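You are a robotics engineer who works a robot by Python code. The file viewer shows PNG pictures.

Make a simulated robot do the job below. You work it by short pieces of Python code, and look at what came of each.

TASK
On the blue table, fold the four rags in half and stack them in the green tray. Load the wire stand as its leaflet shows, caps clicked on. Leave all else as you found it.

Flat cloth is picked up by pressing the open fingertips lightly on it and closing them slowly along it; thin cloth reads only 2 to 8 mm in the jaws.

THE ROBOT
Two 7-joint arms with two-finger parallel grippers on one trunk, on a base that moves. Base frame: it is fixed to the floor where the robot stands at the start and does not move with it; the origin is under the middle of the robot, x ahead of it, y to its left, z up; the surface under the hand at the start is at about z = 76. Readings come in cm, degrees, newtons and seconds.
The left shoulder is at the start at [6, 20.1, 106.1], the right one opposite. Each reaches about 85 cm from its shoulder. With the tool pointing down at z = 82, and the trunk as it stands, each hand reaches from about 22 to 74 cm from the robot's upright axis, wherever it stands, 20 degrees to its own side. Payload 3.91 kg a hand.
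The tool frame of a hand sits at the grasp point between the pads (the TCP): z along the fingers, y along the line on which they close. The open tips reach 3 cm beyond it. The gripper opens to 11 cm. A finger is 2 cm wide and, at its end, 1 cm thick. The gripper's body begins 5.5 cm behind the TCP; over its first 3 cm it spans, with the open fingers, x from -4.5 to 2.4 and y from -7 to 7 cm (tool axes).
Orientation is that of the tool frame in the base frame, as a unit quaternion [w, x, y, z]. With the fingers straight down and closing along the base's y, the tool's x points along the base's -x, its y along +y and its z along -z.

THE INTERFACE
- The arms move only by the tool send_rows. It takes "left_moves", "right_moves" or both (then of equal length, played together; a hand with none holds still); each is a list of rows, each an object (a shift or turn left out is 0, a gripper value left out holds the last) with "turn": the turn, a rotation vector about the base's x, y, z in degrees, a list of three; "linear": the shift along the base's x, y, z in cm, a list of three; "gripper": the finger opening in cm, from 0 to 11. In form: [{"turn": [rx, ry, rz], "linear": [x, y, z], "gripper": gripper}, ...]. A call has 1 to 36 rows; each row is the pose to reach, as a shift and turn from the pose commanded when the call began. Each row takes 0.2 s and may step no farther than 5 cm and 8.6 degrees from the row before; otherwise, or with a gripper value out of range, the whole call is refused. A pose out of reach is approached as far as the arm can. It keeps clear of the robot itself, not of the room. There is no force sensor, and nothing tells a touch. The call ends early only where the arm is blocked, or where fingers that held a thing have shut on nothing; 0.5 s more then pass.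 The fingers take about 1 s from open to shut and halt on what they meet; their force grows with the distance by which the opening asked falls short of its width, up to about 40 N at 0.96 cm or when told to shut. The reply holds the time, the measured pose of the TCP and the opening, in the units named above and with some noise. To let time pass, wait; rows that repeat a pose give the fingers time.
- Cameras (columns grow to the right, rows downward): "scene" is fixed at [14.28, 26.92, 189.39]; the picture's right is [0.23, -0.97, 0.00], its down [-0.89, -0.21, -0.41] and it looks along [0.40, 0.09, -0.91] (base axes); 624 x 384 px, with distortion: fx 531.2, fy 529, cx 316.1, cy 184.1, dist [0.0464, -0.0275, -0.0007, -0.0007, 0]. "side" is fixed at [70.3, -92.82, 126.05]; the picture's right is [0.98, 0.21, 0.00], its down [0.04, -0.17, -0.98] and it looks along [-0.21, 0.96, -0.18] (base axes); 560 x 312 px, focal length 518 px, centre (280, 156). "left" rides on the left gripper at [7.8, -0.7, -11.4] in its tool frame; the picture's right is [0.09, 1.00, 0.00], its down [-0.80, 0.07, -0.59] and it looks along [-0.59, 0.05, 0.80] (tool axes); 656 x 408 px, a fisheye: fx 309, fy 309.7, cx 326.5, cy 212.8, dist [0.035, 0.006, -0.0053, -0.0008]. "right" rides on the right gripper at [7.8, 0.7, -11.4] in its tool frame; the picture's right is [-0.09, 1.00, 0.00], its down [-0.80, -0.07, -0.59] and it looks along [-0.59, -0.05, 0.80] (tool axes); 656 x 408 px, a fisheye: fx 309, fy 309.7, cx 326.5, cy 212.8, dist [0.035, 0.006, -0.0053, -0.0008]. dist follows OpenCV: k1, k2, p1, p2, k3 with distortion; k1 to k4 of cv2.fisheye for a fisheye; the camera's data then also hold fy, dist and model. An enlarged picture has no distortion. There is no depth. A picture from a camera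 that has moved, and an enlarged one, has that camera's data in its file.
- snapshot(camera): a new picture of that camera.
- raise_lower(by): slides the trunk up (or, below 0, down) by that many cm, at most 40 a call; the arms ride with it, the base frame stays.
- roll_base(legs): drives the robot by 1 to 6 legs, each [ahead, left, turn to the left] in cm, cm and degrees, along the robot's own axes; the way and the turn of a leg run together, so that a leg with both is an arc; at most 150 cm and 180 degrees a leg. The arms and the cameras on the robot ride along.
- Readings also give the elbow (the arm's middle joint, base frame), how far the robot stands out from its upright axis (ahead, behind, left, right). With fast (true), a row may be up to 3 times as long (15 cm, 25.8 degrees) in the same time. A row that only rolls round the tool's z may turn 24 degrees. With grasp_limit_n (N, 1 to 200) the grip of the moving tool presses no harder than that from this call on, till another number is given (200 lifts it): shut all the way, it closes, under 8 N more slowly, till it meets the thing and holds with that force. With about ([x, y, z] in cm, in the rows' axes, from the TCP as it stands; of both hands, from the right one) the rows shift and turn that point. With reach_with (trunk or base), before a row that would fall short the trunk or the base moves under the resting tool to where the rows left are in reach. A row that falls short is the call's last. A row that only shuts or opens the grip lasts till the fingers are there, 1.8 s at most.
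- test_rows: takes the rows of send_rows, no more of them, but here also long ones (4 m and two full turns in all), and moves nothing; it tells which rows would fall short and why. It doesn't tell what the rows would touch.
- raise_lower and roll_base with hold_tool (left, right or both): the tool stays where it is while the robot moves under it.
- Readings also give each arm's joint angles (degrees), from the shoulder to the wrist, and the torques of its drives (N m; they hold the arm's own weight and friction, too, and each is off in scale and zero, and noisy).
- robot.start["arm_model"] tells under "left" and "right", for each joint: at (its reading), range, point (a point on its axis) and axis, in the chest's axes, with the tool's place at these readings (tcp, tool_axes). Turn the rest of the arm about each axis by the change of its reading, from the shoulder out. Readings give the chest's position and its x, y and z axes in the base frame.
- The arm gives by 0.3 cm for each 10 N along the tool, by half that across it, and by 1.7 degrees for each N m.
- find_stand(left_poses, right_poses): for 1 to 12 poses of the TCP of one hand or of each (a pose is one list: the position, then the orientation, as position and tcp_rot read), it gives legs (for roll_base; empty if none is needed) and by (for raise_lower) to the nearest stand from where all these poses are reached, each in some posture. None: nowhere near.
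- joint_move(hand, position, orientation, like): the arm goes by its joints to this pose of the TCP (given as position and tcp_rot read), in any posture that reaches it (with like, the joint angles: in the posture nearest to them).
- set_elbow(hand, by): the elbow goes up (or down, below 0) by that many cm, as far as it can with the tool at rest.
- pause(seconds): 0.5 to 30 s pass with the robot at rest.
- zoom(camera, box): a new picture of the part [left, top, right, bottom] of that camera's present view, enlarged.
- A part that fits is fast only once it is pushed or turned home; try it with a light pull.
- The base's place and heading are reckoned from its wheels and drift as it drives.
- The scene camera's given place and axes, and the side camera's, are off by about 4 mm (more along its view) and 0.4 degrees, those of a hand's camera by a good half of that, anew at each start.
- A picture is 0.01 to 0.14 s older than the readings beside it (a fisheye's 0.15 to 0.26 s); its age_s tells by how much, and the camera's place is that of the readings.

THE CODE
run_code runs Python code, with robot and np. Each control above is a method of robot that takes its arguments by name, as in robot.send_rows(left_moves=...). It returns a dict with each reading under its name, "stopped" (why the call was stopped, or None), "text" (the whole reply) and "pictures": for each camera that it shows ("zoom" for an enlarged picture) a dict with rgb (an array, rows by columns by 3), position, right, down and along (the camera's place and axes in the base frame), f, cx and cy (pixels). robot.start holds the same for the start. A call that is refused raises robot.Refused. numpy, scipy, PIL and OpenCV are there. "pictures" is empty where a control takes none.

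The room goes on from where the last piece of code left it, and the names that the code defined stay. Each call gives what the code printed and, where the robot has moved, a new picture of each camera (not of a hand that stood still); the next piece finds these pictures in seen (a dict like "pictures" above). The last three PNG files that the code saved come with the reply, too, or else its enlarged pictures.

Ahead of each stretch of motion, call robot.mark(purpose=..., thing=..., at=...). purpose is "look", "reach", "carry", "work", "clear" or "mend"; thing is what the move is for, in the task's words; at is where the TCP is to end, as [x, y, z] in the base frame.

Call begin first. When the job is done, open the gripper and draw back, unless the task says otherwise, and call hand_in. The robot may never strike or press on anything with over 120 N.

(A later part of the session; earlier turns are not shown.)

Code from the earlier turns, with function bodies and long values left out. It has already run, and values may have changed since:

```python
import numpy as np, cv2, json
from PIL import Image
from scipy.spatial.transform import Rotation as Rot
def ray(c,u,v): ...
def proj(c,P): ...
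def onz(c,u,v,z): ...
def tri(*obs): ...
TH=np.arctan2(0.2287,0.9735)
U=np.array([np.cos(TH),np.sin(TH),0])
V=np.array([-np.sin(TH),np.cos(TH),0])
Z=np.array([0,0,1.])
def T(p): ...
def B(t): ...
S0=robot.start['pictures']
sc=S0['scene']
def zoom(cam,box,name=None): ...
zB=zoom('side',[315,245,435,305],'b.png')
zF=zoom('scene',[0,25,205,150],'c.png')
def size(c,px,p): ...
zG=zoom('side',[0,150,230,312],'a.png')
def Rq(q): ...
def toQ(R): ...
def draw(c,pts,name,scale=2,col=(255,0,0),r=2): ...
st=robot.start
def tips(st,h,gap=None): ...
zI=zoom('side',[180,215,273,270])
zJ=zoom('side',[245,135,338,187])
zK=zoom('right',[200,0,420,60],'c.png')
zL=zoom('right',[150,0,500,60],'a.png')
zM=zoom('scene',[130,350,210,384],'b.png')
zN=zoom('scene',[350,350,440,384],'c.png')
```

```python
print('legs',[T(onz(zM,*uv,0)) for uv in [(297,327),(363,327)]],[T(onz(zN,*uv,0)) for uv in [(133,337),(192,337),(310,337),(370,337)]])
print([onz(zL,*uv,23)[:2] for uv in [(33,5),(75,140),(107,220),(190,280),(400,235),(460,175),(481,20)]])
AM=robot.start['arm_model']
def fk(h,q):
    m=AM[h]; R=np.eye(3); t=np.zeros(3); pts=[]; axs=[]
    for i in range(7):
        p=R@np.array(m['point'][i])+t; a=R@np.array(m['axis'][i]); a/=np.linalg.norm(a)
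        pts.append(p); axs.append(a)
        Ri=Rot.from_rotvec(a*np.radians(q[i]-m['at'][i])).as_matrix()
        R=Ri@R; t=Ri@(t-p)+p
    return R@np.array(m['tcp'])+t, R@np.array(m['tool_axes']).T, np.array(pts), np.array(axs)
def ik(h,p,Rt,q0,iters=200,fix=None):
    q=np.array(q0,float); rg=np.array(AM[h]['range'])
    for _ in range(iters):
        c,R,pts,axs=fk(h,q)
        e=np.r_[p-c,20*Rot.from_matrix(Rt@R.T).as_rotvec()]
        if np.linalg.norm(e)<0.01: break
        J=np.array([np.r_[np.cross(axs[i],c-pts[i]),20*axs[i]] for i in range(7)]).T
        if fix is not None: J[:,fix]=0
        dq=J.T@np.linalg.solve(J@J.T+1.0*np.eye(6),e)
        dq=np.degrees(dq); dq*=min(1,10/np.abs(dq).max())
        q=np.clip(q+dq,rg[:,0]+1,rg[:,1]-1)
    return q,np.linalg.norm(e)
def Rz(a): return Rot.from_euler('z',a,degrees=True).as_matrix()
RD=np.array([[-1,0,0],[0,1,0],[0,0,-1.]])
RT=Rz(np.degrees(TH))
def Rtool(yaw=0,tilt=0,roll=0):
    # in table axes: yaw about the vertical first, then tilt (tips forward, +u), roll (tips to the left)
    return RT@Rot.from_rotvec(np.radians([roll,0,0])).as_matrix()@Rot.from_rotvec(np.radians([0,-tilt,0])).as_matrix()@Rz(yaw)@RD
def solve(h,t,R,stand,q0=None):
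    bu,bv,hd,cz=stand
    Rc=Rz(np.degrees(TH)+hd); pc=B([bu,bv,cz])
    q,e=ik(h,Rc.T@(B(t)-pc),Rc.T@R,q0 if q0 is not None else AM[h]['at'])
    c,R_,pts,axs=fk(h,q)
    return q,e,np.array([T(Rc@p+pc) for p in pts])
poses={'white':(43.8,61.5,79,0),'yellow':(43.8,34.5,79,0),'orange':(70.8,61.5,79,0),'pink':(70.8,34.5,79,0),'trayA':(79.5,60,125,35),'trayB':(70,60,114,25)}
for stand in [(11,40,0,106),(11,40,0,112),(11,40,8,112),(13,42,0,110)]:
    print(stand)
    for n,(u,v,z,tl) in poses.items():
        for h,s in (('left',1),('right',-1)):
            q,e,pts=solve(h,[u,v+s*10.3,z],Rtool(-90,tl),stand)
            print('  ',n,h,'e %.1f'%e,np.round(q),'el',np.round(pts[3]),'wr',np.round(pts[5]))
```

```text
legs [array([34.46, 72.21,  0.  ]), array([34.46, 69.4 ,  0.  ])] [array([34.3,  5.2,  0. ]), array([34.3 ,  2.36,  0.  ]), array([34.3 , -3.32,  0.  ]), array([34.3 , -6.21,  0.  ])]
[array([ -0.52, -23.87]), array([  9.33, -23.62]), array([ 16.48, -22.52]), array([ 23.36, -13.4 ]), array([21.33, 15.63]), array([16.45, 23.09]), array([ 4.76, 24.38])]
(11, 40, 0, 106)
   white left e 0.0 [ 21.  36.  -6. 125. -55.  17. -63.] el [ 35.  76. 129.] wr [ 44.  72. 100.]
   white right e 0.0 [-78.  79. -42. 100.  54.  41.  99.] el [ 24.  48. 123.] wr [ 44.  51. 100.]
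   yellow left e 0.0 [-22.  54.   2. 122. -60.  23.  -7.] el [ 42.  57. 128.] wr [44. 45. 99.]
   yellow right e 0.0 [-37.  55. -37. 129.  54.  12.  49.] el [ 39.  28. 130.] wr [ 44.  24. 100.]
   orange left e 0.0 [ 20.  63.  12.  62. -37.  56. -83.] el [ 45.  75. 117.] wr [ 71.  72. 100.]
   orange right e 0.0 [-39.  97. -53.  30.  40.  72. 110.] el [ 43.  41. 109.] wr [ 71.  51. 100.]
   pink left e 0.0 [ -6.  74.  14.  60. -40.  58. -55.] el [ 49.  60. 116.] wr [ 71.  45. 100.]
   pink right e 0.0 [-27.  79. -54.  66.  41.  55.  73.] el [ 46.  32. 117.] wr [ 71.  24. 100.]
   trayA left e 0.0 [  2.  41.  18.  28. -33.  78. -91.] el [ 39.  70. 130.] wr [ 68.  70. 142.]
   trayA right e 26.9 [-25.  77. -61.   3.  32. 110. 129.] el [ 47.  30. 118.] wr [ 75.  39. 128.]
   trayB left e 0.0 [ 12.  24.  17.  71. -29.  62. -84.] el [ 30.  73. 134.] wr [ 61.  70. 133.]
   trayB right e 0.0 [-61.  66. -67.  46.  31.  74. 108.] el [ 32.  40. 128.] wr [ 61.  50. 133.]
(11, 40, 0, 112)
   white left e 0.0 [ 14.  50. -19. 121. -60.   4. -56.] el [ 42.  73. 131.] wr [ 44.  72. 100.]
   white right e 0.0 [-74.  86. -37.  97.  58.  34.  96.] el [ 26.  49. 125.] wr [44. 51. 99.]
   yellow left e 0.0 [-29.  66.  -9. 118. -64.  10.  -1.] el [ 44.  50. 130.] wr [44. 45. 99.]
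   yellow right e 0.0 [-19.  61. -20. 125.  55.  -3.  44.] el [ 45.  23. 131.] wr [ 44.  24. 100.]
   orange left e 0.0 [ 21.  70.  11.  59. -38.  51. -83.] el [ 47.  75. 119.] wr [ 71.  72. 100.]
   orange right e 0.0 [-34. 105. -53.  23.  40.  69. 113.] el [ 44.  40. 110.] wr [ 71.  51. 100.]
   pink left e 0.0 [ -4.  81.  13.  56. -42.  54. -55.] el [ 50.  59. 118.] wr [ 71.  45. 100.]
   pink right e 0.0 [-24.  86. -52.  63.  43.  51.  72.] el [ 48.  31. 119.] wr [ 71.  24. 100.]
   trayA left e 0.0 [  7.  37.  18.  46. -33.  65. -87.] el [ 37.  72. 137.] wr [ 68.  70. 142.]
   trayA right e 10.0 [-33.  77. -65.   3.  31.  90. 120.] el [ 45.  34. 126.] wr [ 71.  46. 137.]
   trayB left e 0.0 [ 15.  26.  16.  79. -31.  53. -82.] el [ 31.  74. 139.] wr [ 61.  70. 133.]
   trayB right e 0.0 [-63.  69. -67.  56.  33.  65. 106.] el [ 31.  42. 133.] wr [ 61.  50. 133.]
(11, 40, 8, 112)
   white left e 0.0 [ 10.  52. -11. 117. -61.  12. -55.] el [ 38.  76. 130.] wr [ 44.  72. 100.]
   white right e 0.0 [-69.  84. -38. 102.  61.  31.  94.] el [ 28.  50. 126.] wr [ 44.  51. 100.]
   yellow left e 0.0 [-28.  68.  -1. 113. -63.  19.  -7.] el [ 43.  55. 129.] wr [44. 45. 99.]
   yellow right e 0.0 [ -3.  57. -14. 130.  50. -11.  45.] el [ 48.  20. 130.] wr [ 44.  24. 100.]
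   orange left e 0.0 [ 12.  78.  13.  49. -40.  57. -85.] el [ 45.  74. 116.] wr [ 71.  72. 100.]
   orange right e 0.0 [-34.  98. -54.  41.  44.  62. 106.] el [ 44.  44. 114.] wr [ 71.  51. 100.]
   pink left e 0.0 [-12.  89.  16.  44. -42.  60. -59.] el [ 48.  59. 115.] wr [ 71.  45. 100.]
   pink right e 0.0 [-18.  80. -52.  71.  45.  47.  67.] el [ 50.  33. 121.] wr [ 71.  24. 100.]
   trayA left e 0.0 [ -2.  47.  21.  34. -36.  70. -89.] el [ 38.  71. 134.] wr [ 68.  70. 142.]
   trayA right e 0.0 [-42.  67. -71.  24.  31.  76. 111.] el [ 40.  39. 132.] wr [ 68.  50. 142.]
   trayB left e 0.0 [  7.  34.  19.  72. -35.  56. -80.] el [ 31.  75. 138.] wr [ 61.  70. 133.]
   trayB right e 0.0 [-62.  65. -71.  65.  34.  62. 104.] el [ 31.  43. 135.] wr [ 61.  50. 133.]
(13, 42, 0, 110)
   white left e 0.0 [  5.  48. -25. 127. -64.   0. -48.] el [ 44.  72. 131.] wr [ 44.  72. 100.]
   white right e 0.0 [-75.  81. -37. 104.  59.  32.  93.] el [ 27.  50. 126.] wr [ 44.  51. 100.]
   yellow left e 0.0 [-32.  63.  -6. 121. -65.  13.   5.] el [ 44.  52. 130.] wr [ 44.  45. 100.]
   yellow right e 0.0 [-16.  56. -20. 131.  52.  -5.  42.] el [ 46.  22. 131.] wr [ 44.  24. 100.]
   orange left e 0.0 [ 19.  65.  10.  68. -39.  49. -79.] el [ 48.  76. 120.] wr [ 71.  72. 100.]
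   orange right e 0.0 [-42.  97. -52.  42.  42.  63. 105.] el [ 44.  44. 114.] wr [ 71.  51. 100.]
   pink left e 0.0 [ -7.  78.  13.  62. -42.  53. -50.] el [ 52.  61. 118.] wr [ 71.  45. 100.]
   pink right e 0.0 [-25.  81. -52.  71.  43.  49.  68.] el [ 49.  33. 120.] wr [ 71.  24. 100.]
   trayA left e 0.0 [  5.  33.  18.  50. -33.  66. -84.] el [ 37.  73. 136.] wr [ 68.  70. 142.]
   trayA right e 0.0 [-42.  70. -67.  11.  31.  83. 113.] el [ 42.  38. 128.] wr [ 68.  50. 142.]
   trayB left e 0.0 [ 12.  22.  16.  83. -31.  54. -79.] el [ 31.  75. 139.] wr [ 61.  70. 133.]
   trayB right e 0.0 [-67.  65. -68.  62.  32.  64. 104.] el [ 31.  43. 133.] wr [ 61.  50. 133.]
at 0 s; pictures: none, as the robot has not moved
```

```python
def topview(c,u0,u1,v0,v1,z,s=12,grid=5):
    us=np.arange(u1,u0,-1/s); vs=np.arange(v1,v0,-1/s)
    UU,VV=np.meshgrid(us,vs,indexing='ij')
    Pw=UU[...,None]*U+VV[...,None]*V+z*Z
    px=proj(c,Pw.reshape(-1,3)).reshape(*UU.shape,2).astype(np.float32)
    im=cv2.remap(c['rgb'],px[...,0],px[...,1],cv2.INTER_CUBIC).copy()
    if grid:
        for g in np.arange(np.ceil(u0/grid)*grid,u1,grid):
            y=int(round((u1-g)*s)); cv2.line(im,(0,y),(12,y),(255,0,0),1); cv2.putText(im,'%g'%g,(13,y+4),0,0.4,(255,0,0),1)
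            for g2 in np.arange(np.ceil(v0/grid)*grid,v1,grid): cv2.circle(im,(int(round((v1-g2)*s)),y),1,(255,0,0),-1)
        for g in np.arange(np.ceil(v0/grid)*grid,v1,grid):
            x=int(round((v1-g)*s)); cv2.line(im,(x,0),(x,10),(255,0,0),1); cv2.putText(im,'%g'%g,(x-8,22),0,0.4,(255,0,0),1)
    return im
def save(im,n): Image.fromarray(im).save(n)
zS=zoom('scene',[50,135,340,380])
save(topview(zS,28,87,16,80,76.1,s=14),'a.png')
save(topview(S0['left'],28,87,16,80,76.1,s=14),'b.png')
o,d=ray(zG,235,225); print('chest front',o+d*(0-o[1])/d[1])
o,d=ray(zG,235,258); print('chest front low',o+d*(0-o[1])/d[1])
```

```text
chest front [16.72 -0.   84.08]
chest front low [16.49  0.   80.26]
at 0 s; pictures: a.png, b.png
```

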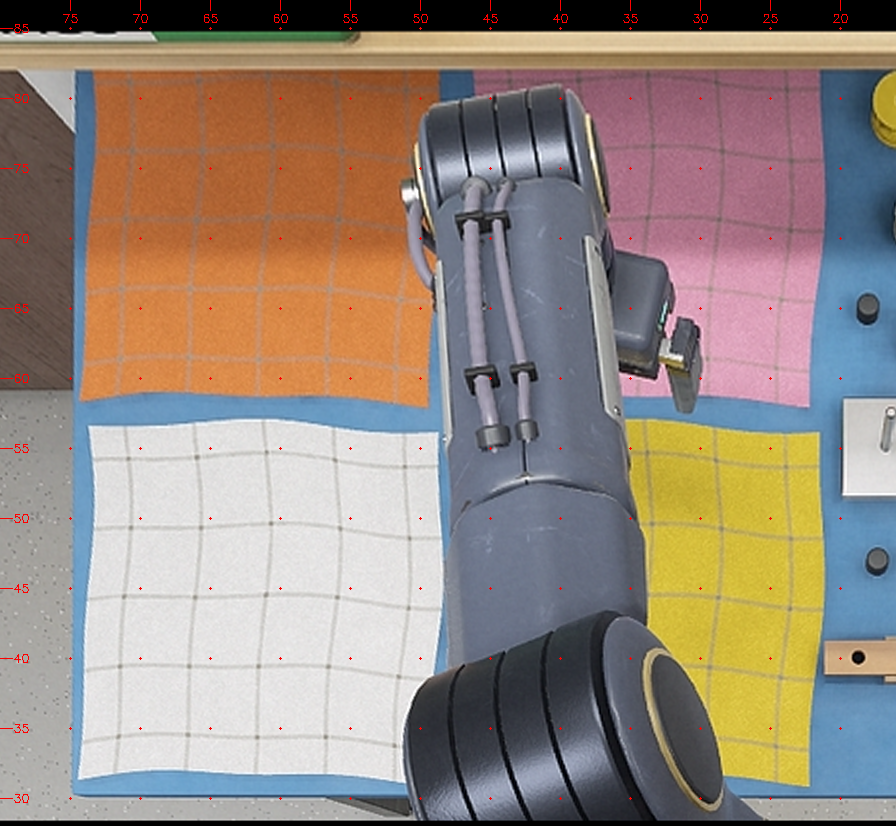

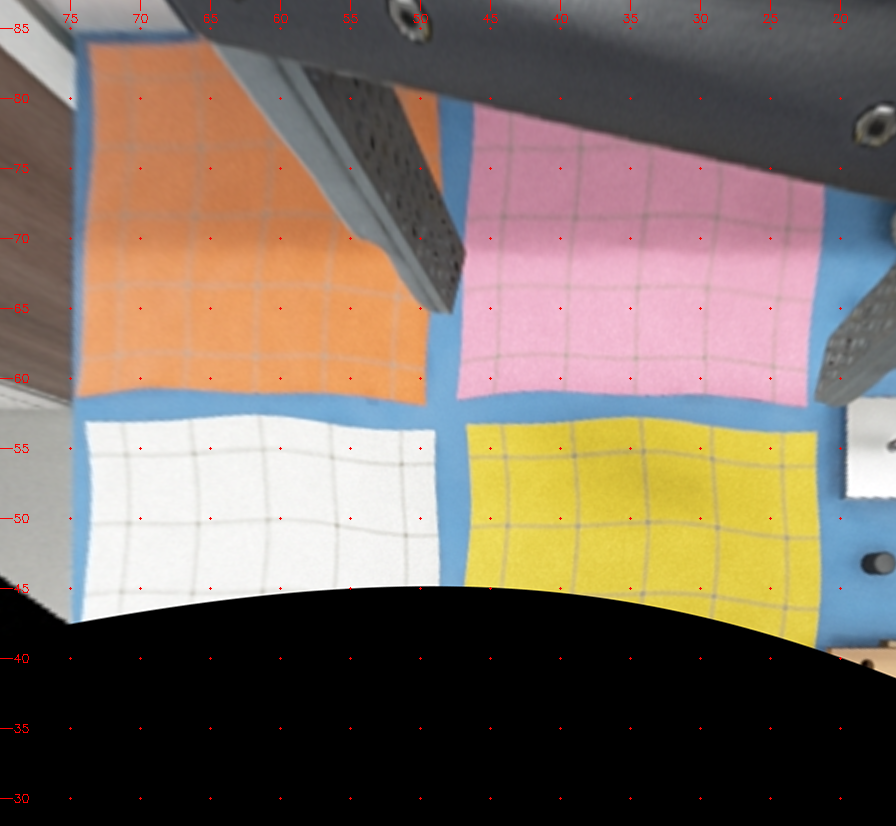

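```python
from scipy.interpolate import PchipInterpolator
from scipy.spatial.transform import Slerp
CMD={}; LAST={}
def sync(r,hands=('left','right')):
    for h in hands:
        g=CMD[h][2] if h in CMD else 11.0
        CMD[h]=[np.array(r[h+'_position'],float),Rq(r[h+'_tcp_rot']),g]
def eul(R):
    # tool attitude in table axes -> yaw, tilt, roll as Rtool takes them
    M=RT.T@R@RD.T
    a=Rot.from_matrix(M).as_euler('XYZ',degrees=True)
    return np.array([a[2],-a[1],a[0]])
def show(r,hands=('left','right')):
    LAST.clear(); LAST.update(r)
    print('t',r['time_s'],'stopped',r['stopped'],'base',r['robot x, y, heading'],'chest',T(r['chest position']))
    for h in hands:
        print(h,T(r[h+'_position']),eul(Rq(r[h+'_tcp_rot'])),'gap',r[h+'_finger_gap'],'el',T(r[h+'_elbow']),'\n   q',r[h+'_joint angles'],'\n   tq',r[h+'_joint torques'])
sync(robot.start)
D=B([7,48,0])[:2]; th=TH
leg=(Rz(-np.degrees(th)/2)[:2,:2]@D)/(np.sin(th/2)/(th/2))
print(leg)
robot.mark(purpose='reach',thing='white rag',at=B([44,71.5,79]).tolist())
r=robot.roll_base(legs=[[float(leg[0]),float(leg[1]),float(np.degrees(th))]])
show(r); sync(r); print(r['text'])
```

```text
[ 1.43 48.59]
t 2.9 stopped None base [-4.45, 48.57, 13.8] chest [  7.04  48.45 106.04]
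left [50.1  95.55 99.01] [ 0.79 -0.13 -0.1 ] gap 11.01 el [ 24.17  84.51 133.5 ] 
   q [24.6, 22.7, -4.7, 84.9, -17.5, 63.6, -22.3] 
   tq [-4.03, -8.14, -0.55, -5.73, 0.16, 0.14, 0.16]
right [44.2  53.81 90.61] [ 0.79 -0.13 -0.1 ] gap 11.01 el [ 24.25  44.64 133.5 ] 
   q [-65.3, 53.2, -36.0, 103.4, 18.0, 44.3, 23.9] 
   tq [-4.55, -12.16, -1.39, -3.91, 0.08, 0.08, 0.07]
time_s: 2.9
left_position: [26.92, 104.48, 99.01]
left_tcp_rot: [-0.001, -0.122, 0.993, -0.001]
left_finger_gap: 11.01
left_joint angles: [24.6, 22.7, -4.7, 84.9, -17.5, 63.6, -22.3]
left_joint torques: [-4.03, -8.14, -0.55, -5.73, 0.16, 0.14, 0.16]
left_elbow: [4.2, 87.8, 133.5]
right_position: [30.72, 62.49, 90.61]
right_tcp_rot: [-0.001, -0.122, 0.993, -0.001]
right_finger_gap: 11.01
right_joint angles: [-65.3, 53.2, -36.0, 103.4, 18.0, 44.3, 23.9]
right_joint torques: [-4.55, -12.16, -1.39, -3.91, 0.08, 0.08, 0.07]
right_elbow: [13.4, 49.0, 133.5]
trunk travel left (down, up): [-50.5, 8.5]
robot x, y, heading: [-4.45, 48.57, 13.8]
stands out: [49.0, 29.0, 54.0, 29.0]
chest position: [-4.23, 48.78, 106.04]
chest axes: [[0.9702, 0.2421, -0.0017], [-0.2421, 0.9703, -0.0009], [0.0014, 0.0013, 1.0]]
at 3 s; pictures: scene, right, left, side
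```

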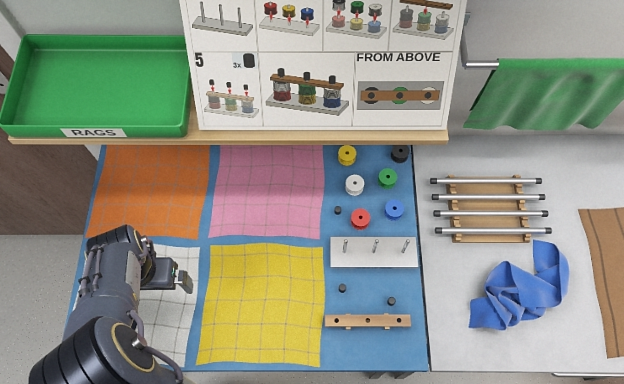

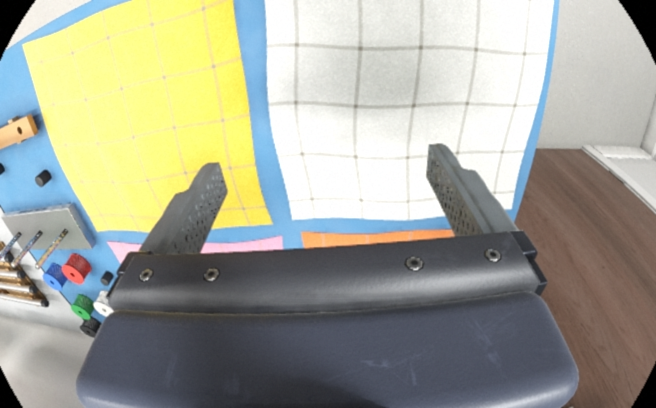

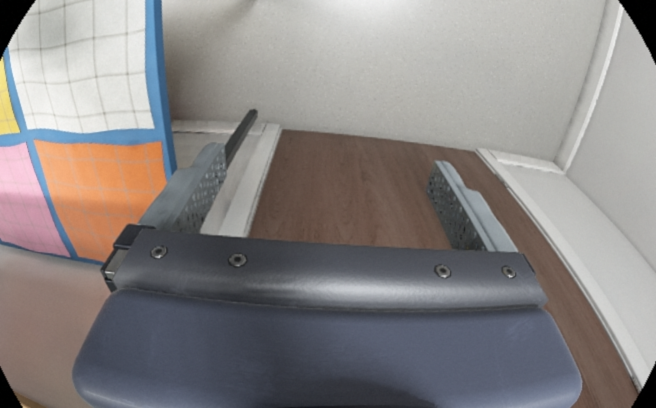

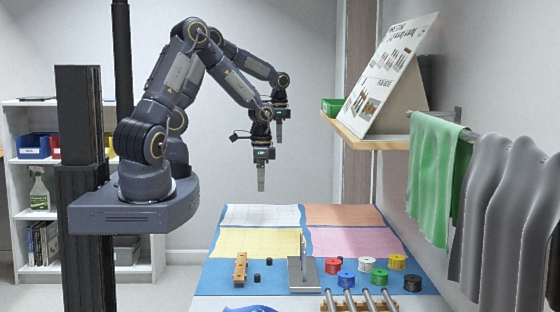

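```python
S1=dict(seen)
zS1=zoom('scene',[50,135,340,380])
save(topview(zS1,28,87,16,80,76.1,s=14),'a.png')
save(topview(S1['right'],28,87,16,80,76.1,s=14),'b.png')
zI=zoom('side',[220,150,313,202]); draw(zI,tips(r,'right'),'c.png')
```

```text
at 3 s; pictures: a.png, b.png, c.png
```

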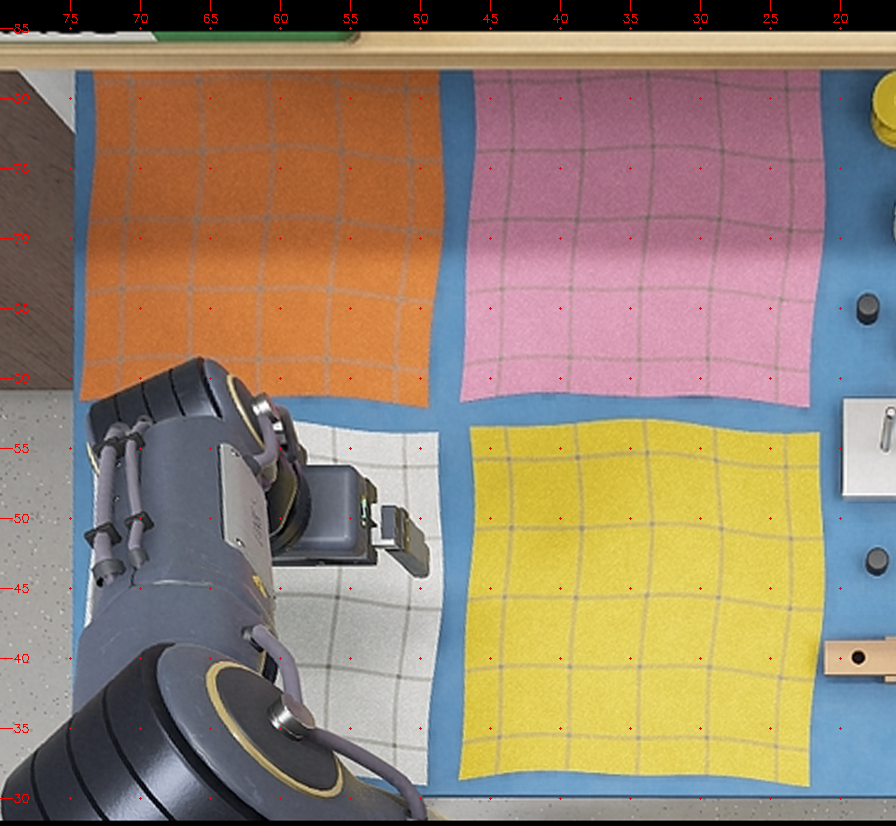

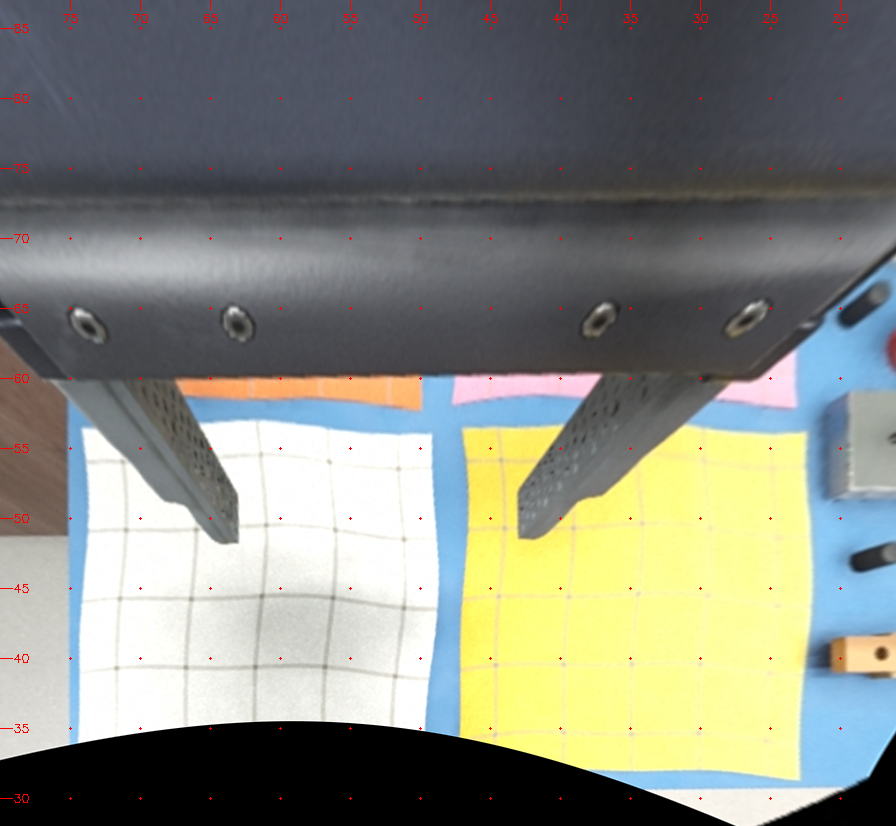

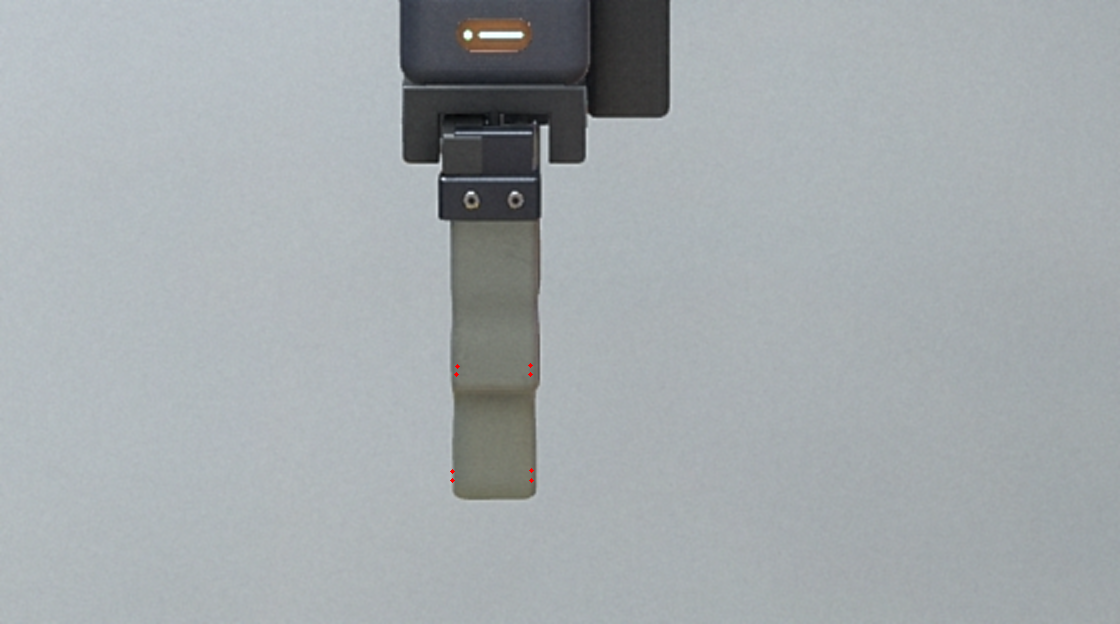

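```python
def law(n,a=0.3):
    t=np.linspace(0,1,2001); v=np.minimum(1,np.minimum(t,1-t)/a); v=np.sin(v*np.pi/2)+0.05
    s=np.cumsum(v); s=(s-s[0])/(s[-1]-s[0]); return np.interp(np.arange(1,n+1)/n,t,s)
def plan(paths,speed=16,wspeed=35,n=None,ease=0.3,off=0.0):
    # paths: hand -> list of (table position, [yaw,tilt,roll], grip); off: the point led lies this far along the tool's z
    K={}
    for h,w in paths.items():
        p0,R0,g0=CMD[h]; e0=eul(R0); k=[np.r_[T(p0+off*R0[:,2]),e0,g0]]
        for t,e,g in w:
            k.append(np.r_[t,(k[-1][3:6] if e is None else e),(k[-1][6] if g is None else g)])
        K[h]=np.array(k,float)
    dt=np.max([np.maximum(np.maximum(np.linalg.norm(np.diff(k[:,:3],axis=0),axis=1)/speed,np.linalg.norm(np.diff(k[:,3:6],axis=0),axis=1)/wspeed),np.abs(np.diff(k[:,6]))/12+1e-3) for k in K.values()],axis=0)
    s=np.r_[0,np.cumsum(dt)]; tot=s[-1]; s/=tot
    nn=n or max(2,int(np.ceil(tot*1.25/0.2)))
    while True:
        out={}; ok=True
        for h,k in K.items():
            X=PchipInterpolator(s,k,axis=0)(law(nn,ease)); L=[]; pp,Rp,_=CMD[h]
            for x in X:
                R=Rtool(*x[3:6]); p=B(x[:3])-off*R[:,2]
                if np.linalg.norm(p-pp)>4.9 or np.degrees(Rot.from_matrix(R@Rp.T).magnitude())>8.4: ok=False
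                L.append((p,R,float(np.clip(x[6],0,11)))); pp,Rp=p,R
            out[h]=L
        if ok: return out
        nn+=1
def rows_of(h,L):
    p0,R0,_=CMD[h]
    return [dict(linear=[round(float(a),3) for a in p-p0],turn=[round(float(a),3) for a in np.degrees(Rot.from_matrix(R@R0.T).as_rotvec())],gripper=round(g,2)) for p,R,g in L]
def join(*pl):
    return {h:sum((p[h] for p in pl),[]) for h in pl[0]}
def test(pl):
    t=robot.test_rows(**{h+'_moves':rows_of(h,L[:36]) for h,L in pl.items()}); print(len(next(iter(pl.values()))),'rows;',t['text'][:700]); return t
def run(pl,quiet=False,**kw):
    N=len(next(iter(pl.values())))
    for i in range(0,N,36):
        r=robot.send_rows(**{h+'_moves':rows_of(h,L[i:i+36]) for h,L in pl.items()},**kw)
        for h,L in pl.items(): CMD[h]=list(L[i:i+36][-1])
        if r['stopped']:
            print('STOPPED',r['text'][:600]); sync(r,tuple(pl)); break
    if not quiet: show(r,tuple(pl))
    else: LAST.clear(); LAST.update(r)
    return r
def grip(hands,gs):
    return {h:[(CMD[h][0],CMD[h][1],g) for g in gs] for h in hands}
E90=[-90,0,0]
pl=plan({'left':[([44.3,73.5,84],[-84,0,0],4.2),([44.0,72.2,79.7],E90,4.0)],
         'right':[([43.6,50.9,83],[-84,0,0],4.2),([43.55,50.75,79.7],E90,4.0)]})
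test(pl)
```

```text
17 rows; every row is in reach
at 3 s; pictures: scene, side
```

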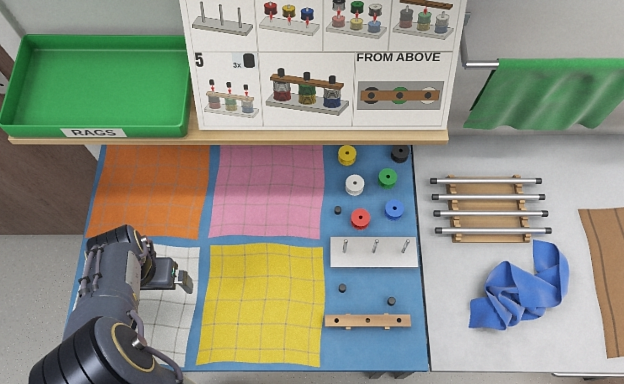

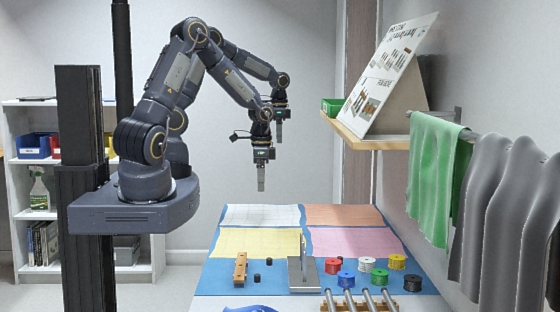

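```python
r=run(pl)
zI=zoom('side',[225,190,318,242]); draw(zI,np.r_[tips(r,'right'),tips(r,'left')],'c.png')
```

```text
t 7.5 stopped None base [-4.44, 48.56, 13.8] chest [  7.05  48.47 106.12]
left [43.86 72.21 79.73] [-90.15  -0.04  -0.32] gap 4.06 el [ 34.46  80.66 128.9 ] 
   q [8.3, 41.2, -0.9, 121.5, -55.0, 23.4, -47.9] 
   tq [-5.39, -7.41, -0.18, -1.82, 0.24, 0.27, 0.13]
right [43.49 50.8  79.75] [-89.82  -0.18  -0.14] gap 4.06 el [ 25.71  52.61 126.  ] 
   q [-66.3, 72.1, -43.7, 108.3, 52.2, 34.8, 84.2] 
   tq [-3.92, -14.3, -3.0, -1.25, 0.03, 0.02, -0.03]
at 7 s; pictures: scene, right, left, side, c.png
```

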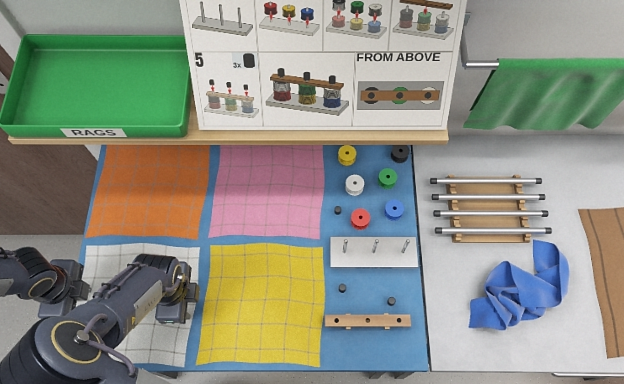

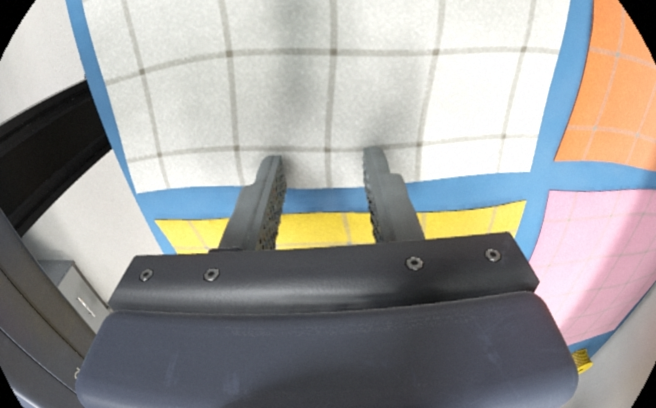

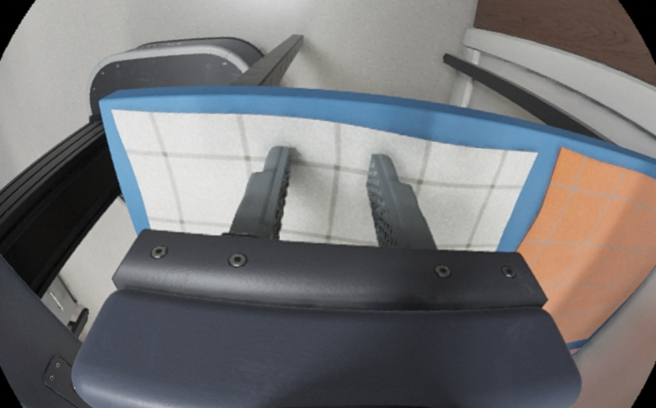

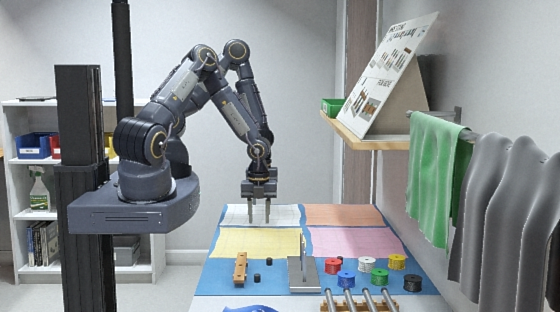

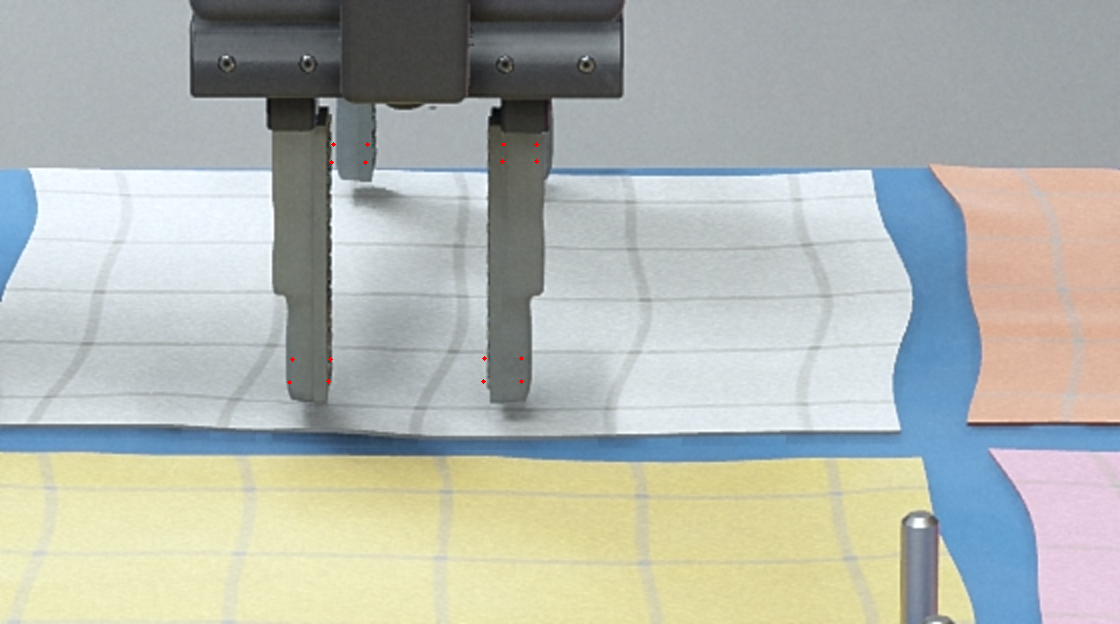

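```python
robot.mark(purpose='reach',thing='white rag',at=B([44,72.2,79]).tolist())
pl=plan({'left':[([44.05,72.2,78.95],E90,4.0)],'right':[([43.55,50.75,78.95],E90,4.0)]},n=3)
r=run(pl)
zI=zoom('side',[225,190,318,242]); draw(zI,np.r_[tips(r,'right'),tips(r,'left')],'c.png')
```

```text
t 8.9 stopped None base [-4.44, 48.56, 13.8] chest [  7.02  48.47 106.13]
left [43.97 72.24 79.16] [-90.24   0.07  -0.09] gap 4.06 el [ 35.    80.32 128.6 ] 
   q [7.8, 42.4, -1.8, 121.1, -55.9, 22.5, -47.0] 
   tq [-5.33, -6.58, 0.03, -0.91, 0.29, 0.08, 0.14]
right [43.45 50.76 79.16] [-89.82  -0.04  -0.32] gap 3.94 el [ 26.03  52.64 125.7 ] 
   q [-65.7, 72.7, -43.0, 108.2, 52.8, 33.8, 83.7] 
   tq [-3.52, -12.69, -2.54, -1.36, -0.08, -0.04, 0.03]
at 9 s; pictures: scene, right, left, side, c.png
```

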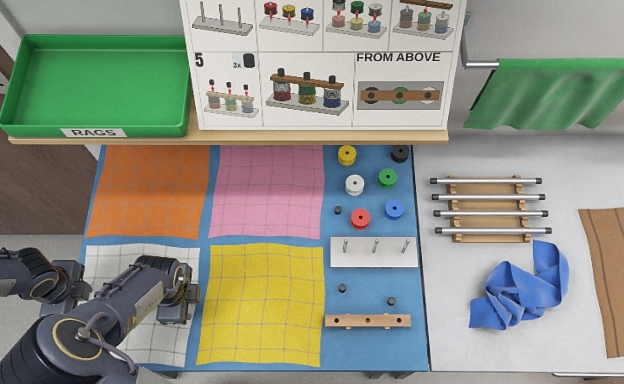

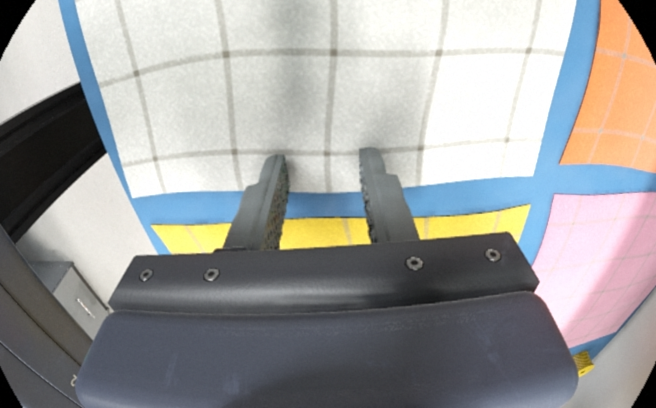

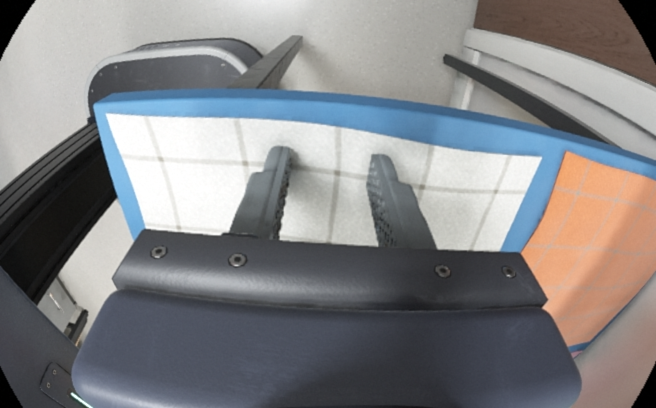

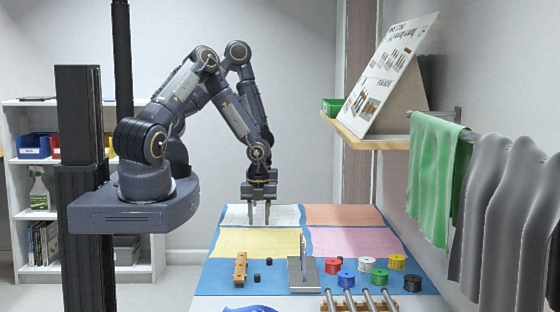

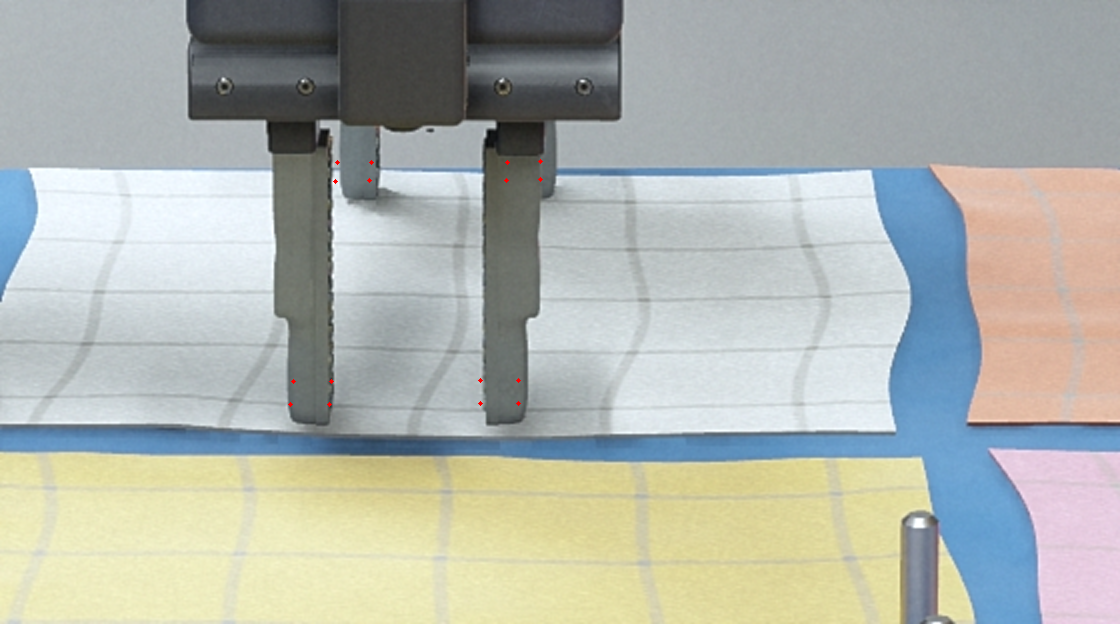

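```python
robot.mark(purpose='work',thing='white rag: pinch the fold line',at=B([44,72.2,79]).tolist())
r=run(grip(['left','right'],[3.5,3.0,2.5,2.0,1.5,1.0,0.5,0.0]))
zI=zoom('side',[225,190,318,242],'c.png')
```

```text
t 12.7 stopped None base [-4.44, 48.56, 13.8] chest [  7.03  48.45 106.13]
left [44.   72.18 79.16] [-90.24   0.37  -0.29] gap 0.19 el [ 35.    80.32 128.6 ] 
   q [7.8, 42.3, -2.0, 121.2, -56.1, 22.0, -46.8] 
   tq [-3.71, -6.66, -0.71, -1.1, 0.12, 0.48, 0.08]
right [43.5  50.78 79.16] [-89.9   -0.02  -0.16] gap 0.22 el [ 26.13  52.62 125.7 ] 
   q [-65.7, 72.7, -42.9, 108.2, 52.8, 33.7, 83.8] 
   tq [-3.58, -12.6, -2.68, -1.0, -0.03, -0.1, 0.02]
at 13 s; pictures: scene, right, left, side, c.png
```

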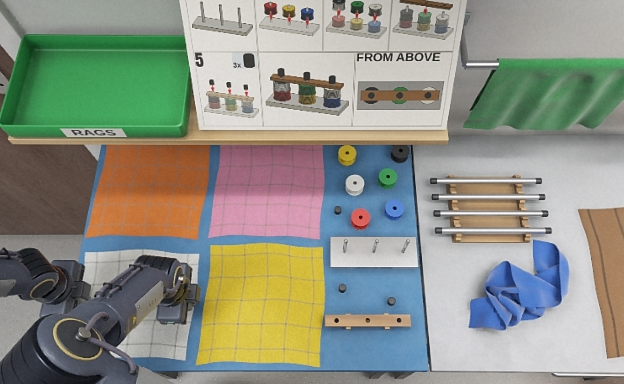

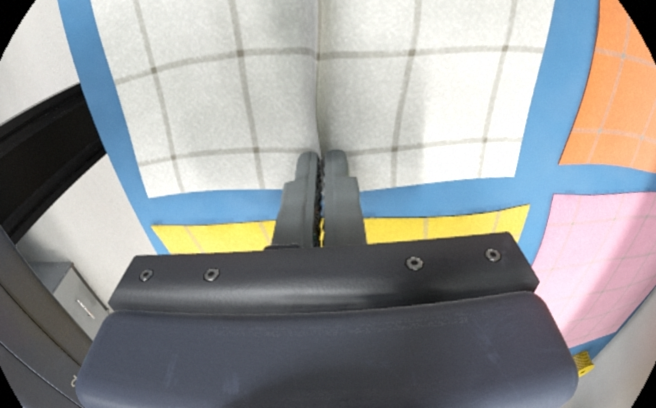

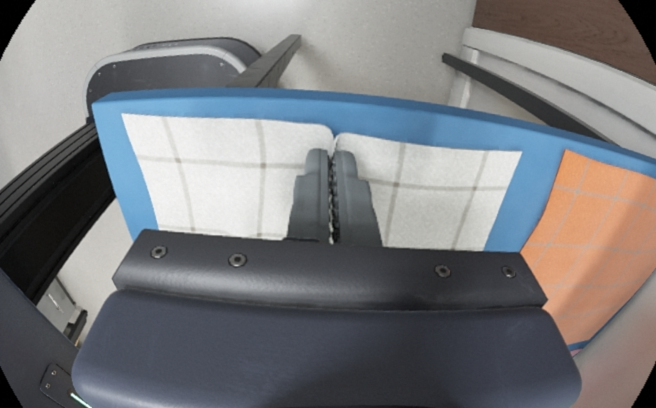

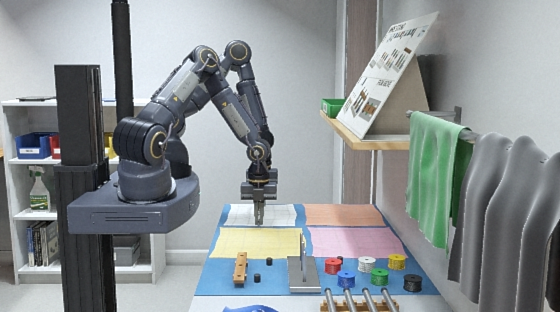

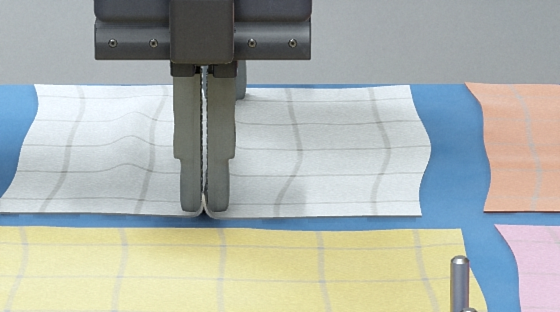

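```python
robot.mark(purpose='work',thing='white rag: fold in half',at=B([45,72,98]).tolist())
pl=plan({'left':[([44.0,72.2,86],[-90,0,0],0),([45.5,71.8,96],[-90,12,0],0)],'right':[([43.8,50.75,86],[-90,0,0],0),([45.5,50.35,96],[-90,12,0],0)]},off=3,speed=11)
r=run(pl)
zI=zoom('side',[205,135,325,225],'c.png')
```

```text
t 15.6 stopped None base [-4.44, 48.56, 13.8] chest [  6.99  48.47 106.07]
left [44.81 71.86 98.99] [-90.2   11.81  -0.33] gap 0.19 el [ 16.75  80.91 137.3 ] 
   q [11.1, 7.5, 15.8, 123.2, -33.2, 43.5, -65.5] 
   tq [-2.91, -4.25, -0.65, -5.33, -0.08, 0.02, 0.16]
right [44.79 50.42 99.02] [-89.93  11.9   -0.23] gap 0.22 el [ 13.05  47.68 133.8 ] 
   q [-89.7, 55.0, -69.3, 109.8, 35.7, 50.2, 96.5] 
   tq [-1.82, -8.92, -3.37, -3.63, -0.14, -0.3, 0.09]
at 16 s; pictures: scene, right, left, side, c.png
```

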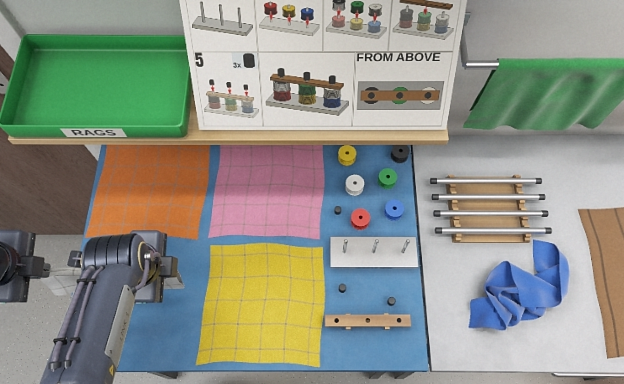

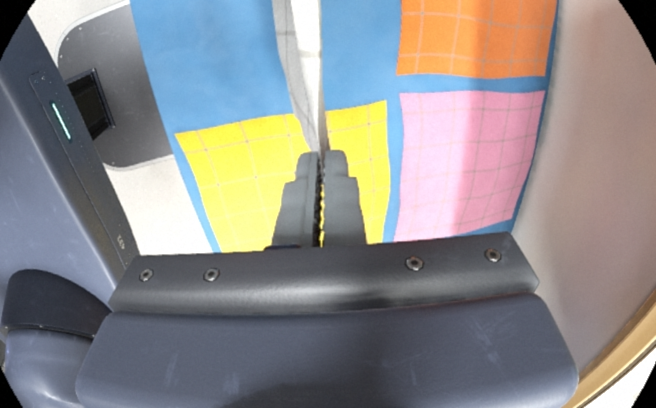

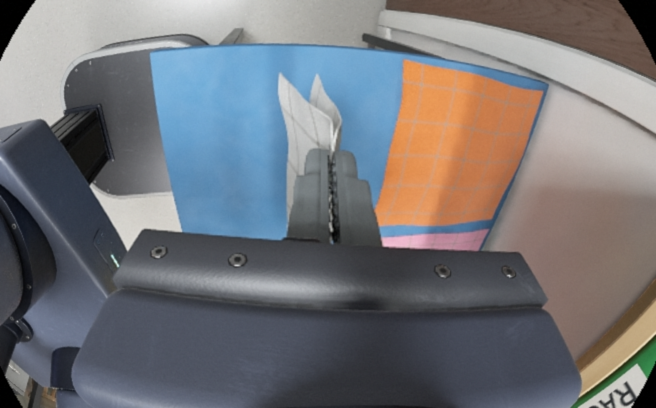

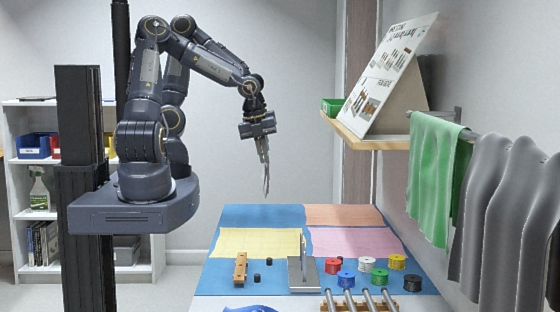

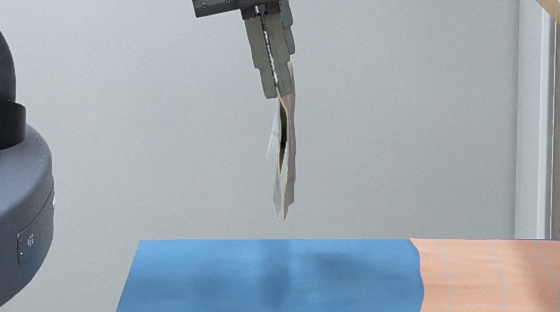

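```python
W=21.45; VC=60.3
def both(pts,vc=None,g=0):
    # pts: (u, v centre, z, tilt[, grip]) of the fingertips
    return {h:[([p[0],p[1]+s*W/2,p[2]],[-90,p[3],0],(p[4] if len(p)>4 else g)) for p in pts] for h,s in (('left',1),('right',-1))}
pl=plan(both([(50,60.8,116,34),(58,60.4,126.5,46),(71,VC,127.5,50),(80,VC,124,50)]),off=3,speed=18)
t=test(pl)
```

```text
20 rows; every row is in reach
at 17 s; pictures: scene, side
```

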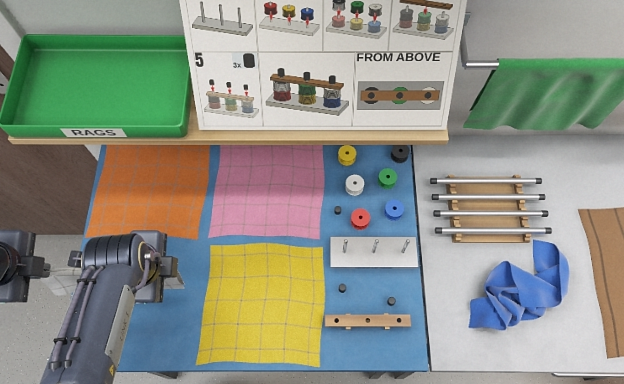

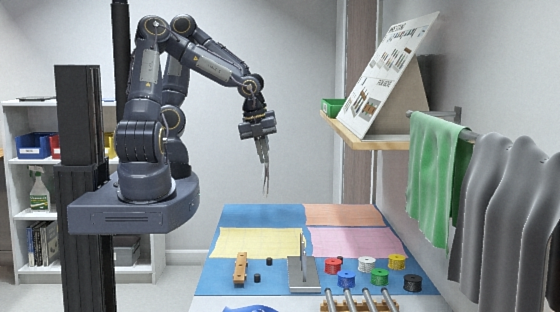

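```python
robot.mark(purpose='carry',thing='white rag to the green tray',at=B([70,71,114]).tolist())
r=run(pl)
zI=zoom('scene',[0,0,220,150],'c.png')
```

```text
t 22.7 stopped None base [-4.44, 48.56, 13.8] chest [  7.13  48.43 105.98]
left [ 77.62  71.01 125.97] [-90.46  50.    -0.29] gap 0.19 el [ 32.14  78.22 131.8 ] 
   q [-0.1, 35.6, 24.5, 48.5, -46.5, 55.2, -74.0] 
   tq [-6.05, -10.07, 0.2, -6.36, -0.35, -0.4, 0.09]
right [ 77.52  49.58 125.99] [-90.03  49.92  -0.34] gap 0.22 el [ 32.84  40.98 130.4 ] 
   q [-45.1, 56.6, -50.2, 32.2, 6.0, 58.8, 108.7] 
   tq [-4.95, -16.44, -1.94, -6.46, -0.49, -0.77, 0.07]
at 23 s; pictures: scene, right, left, side, c.png
```

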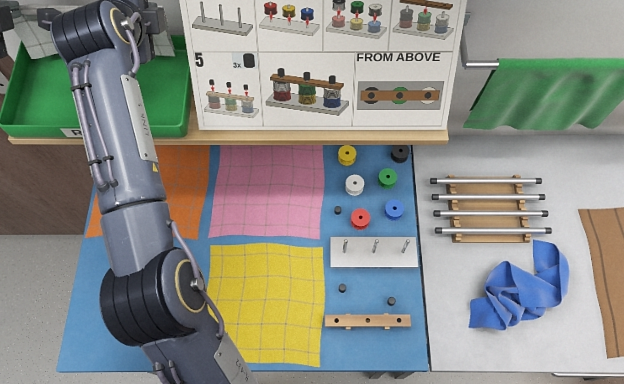

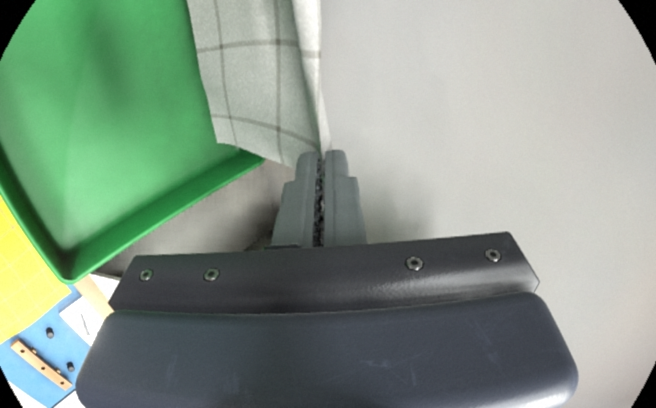

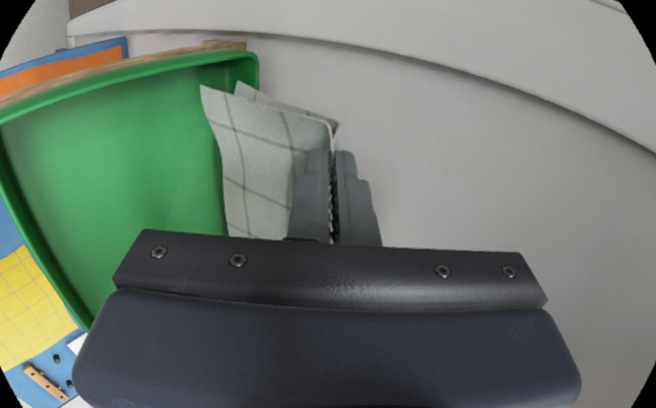

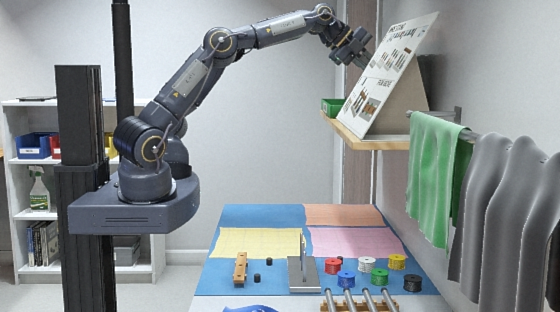

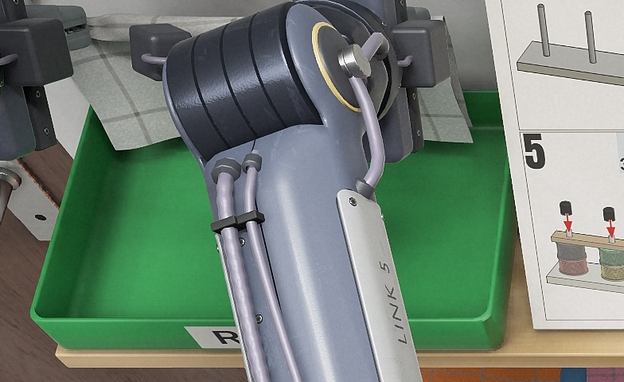

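```python
Lc=seen['left']; Rc_=seen['right']
for n,o in [('LF',((zI,115,150),(Lc,201,85))),('RF',((zI,472,141),(Rc_,217,142))),('tray FR rim',((zI,502,321),(Rc_,68,281))),('tray BL rim',((zF,77,33),(Lc,256,53)))]:
    p,e=tri(*o); print(n,T(p),e)
print('LB',[T(onz(Lc,238,81,z)) for z in (112.5,113.5,114.5)])
zoom('left',[150,20,370,200],'a.png'); zoom('right',[150,20,370,200],'b.png');
```

```text
LF [ 79.83  73.36 111.78] [0.05, 0.05]
RF [ 80.57  48.39 111.61] [0.19, 0.19]
tray FR rim [ 65.28  44.85 112.28] [0.47, 0.47]
tray BL rim [ 84.48  75.3  112.53] [0.01, 0.01]
LB [array([ 82.69,  73.26, 112.5 ]), array([ 81.99,  73.53, 113.5 ]), array([ 81.29,  73.8 , 114.5 ])]
at 23 s; pictures: a.png, b.png
```

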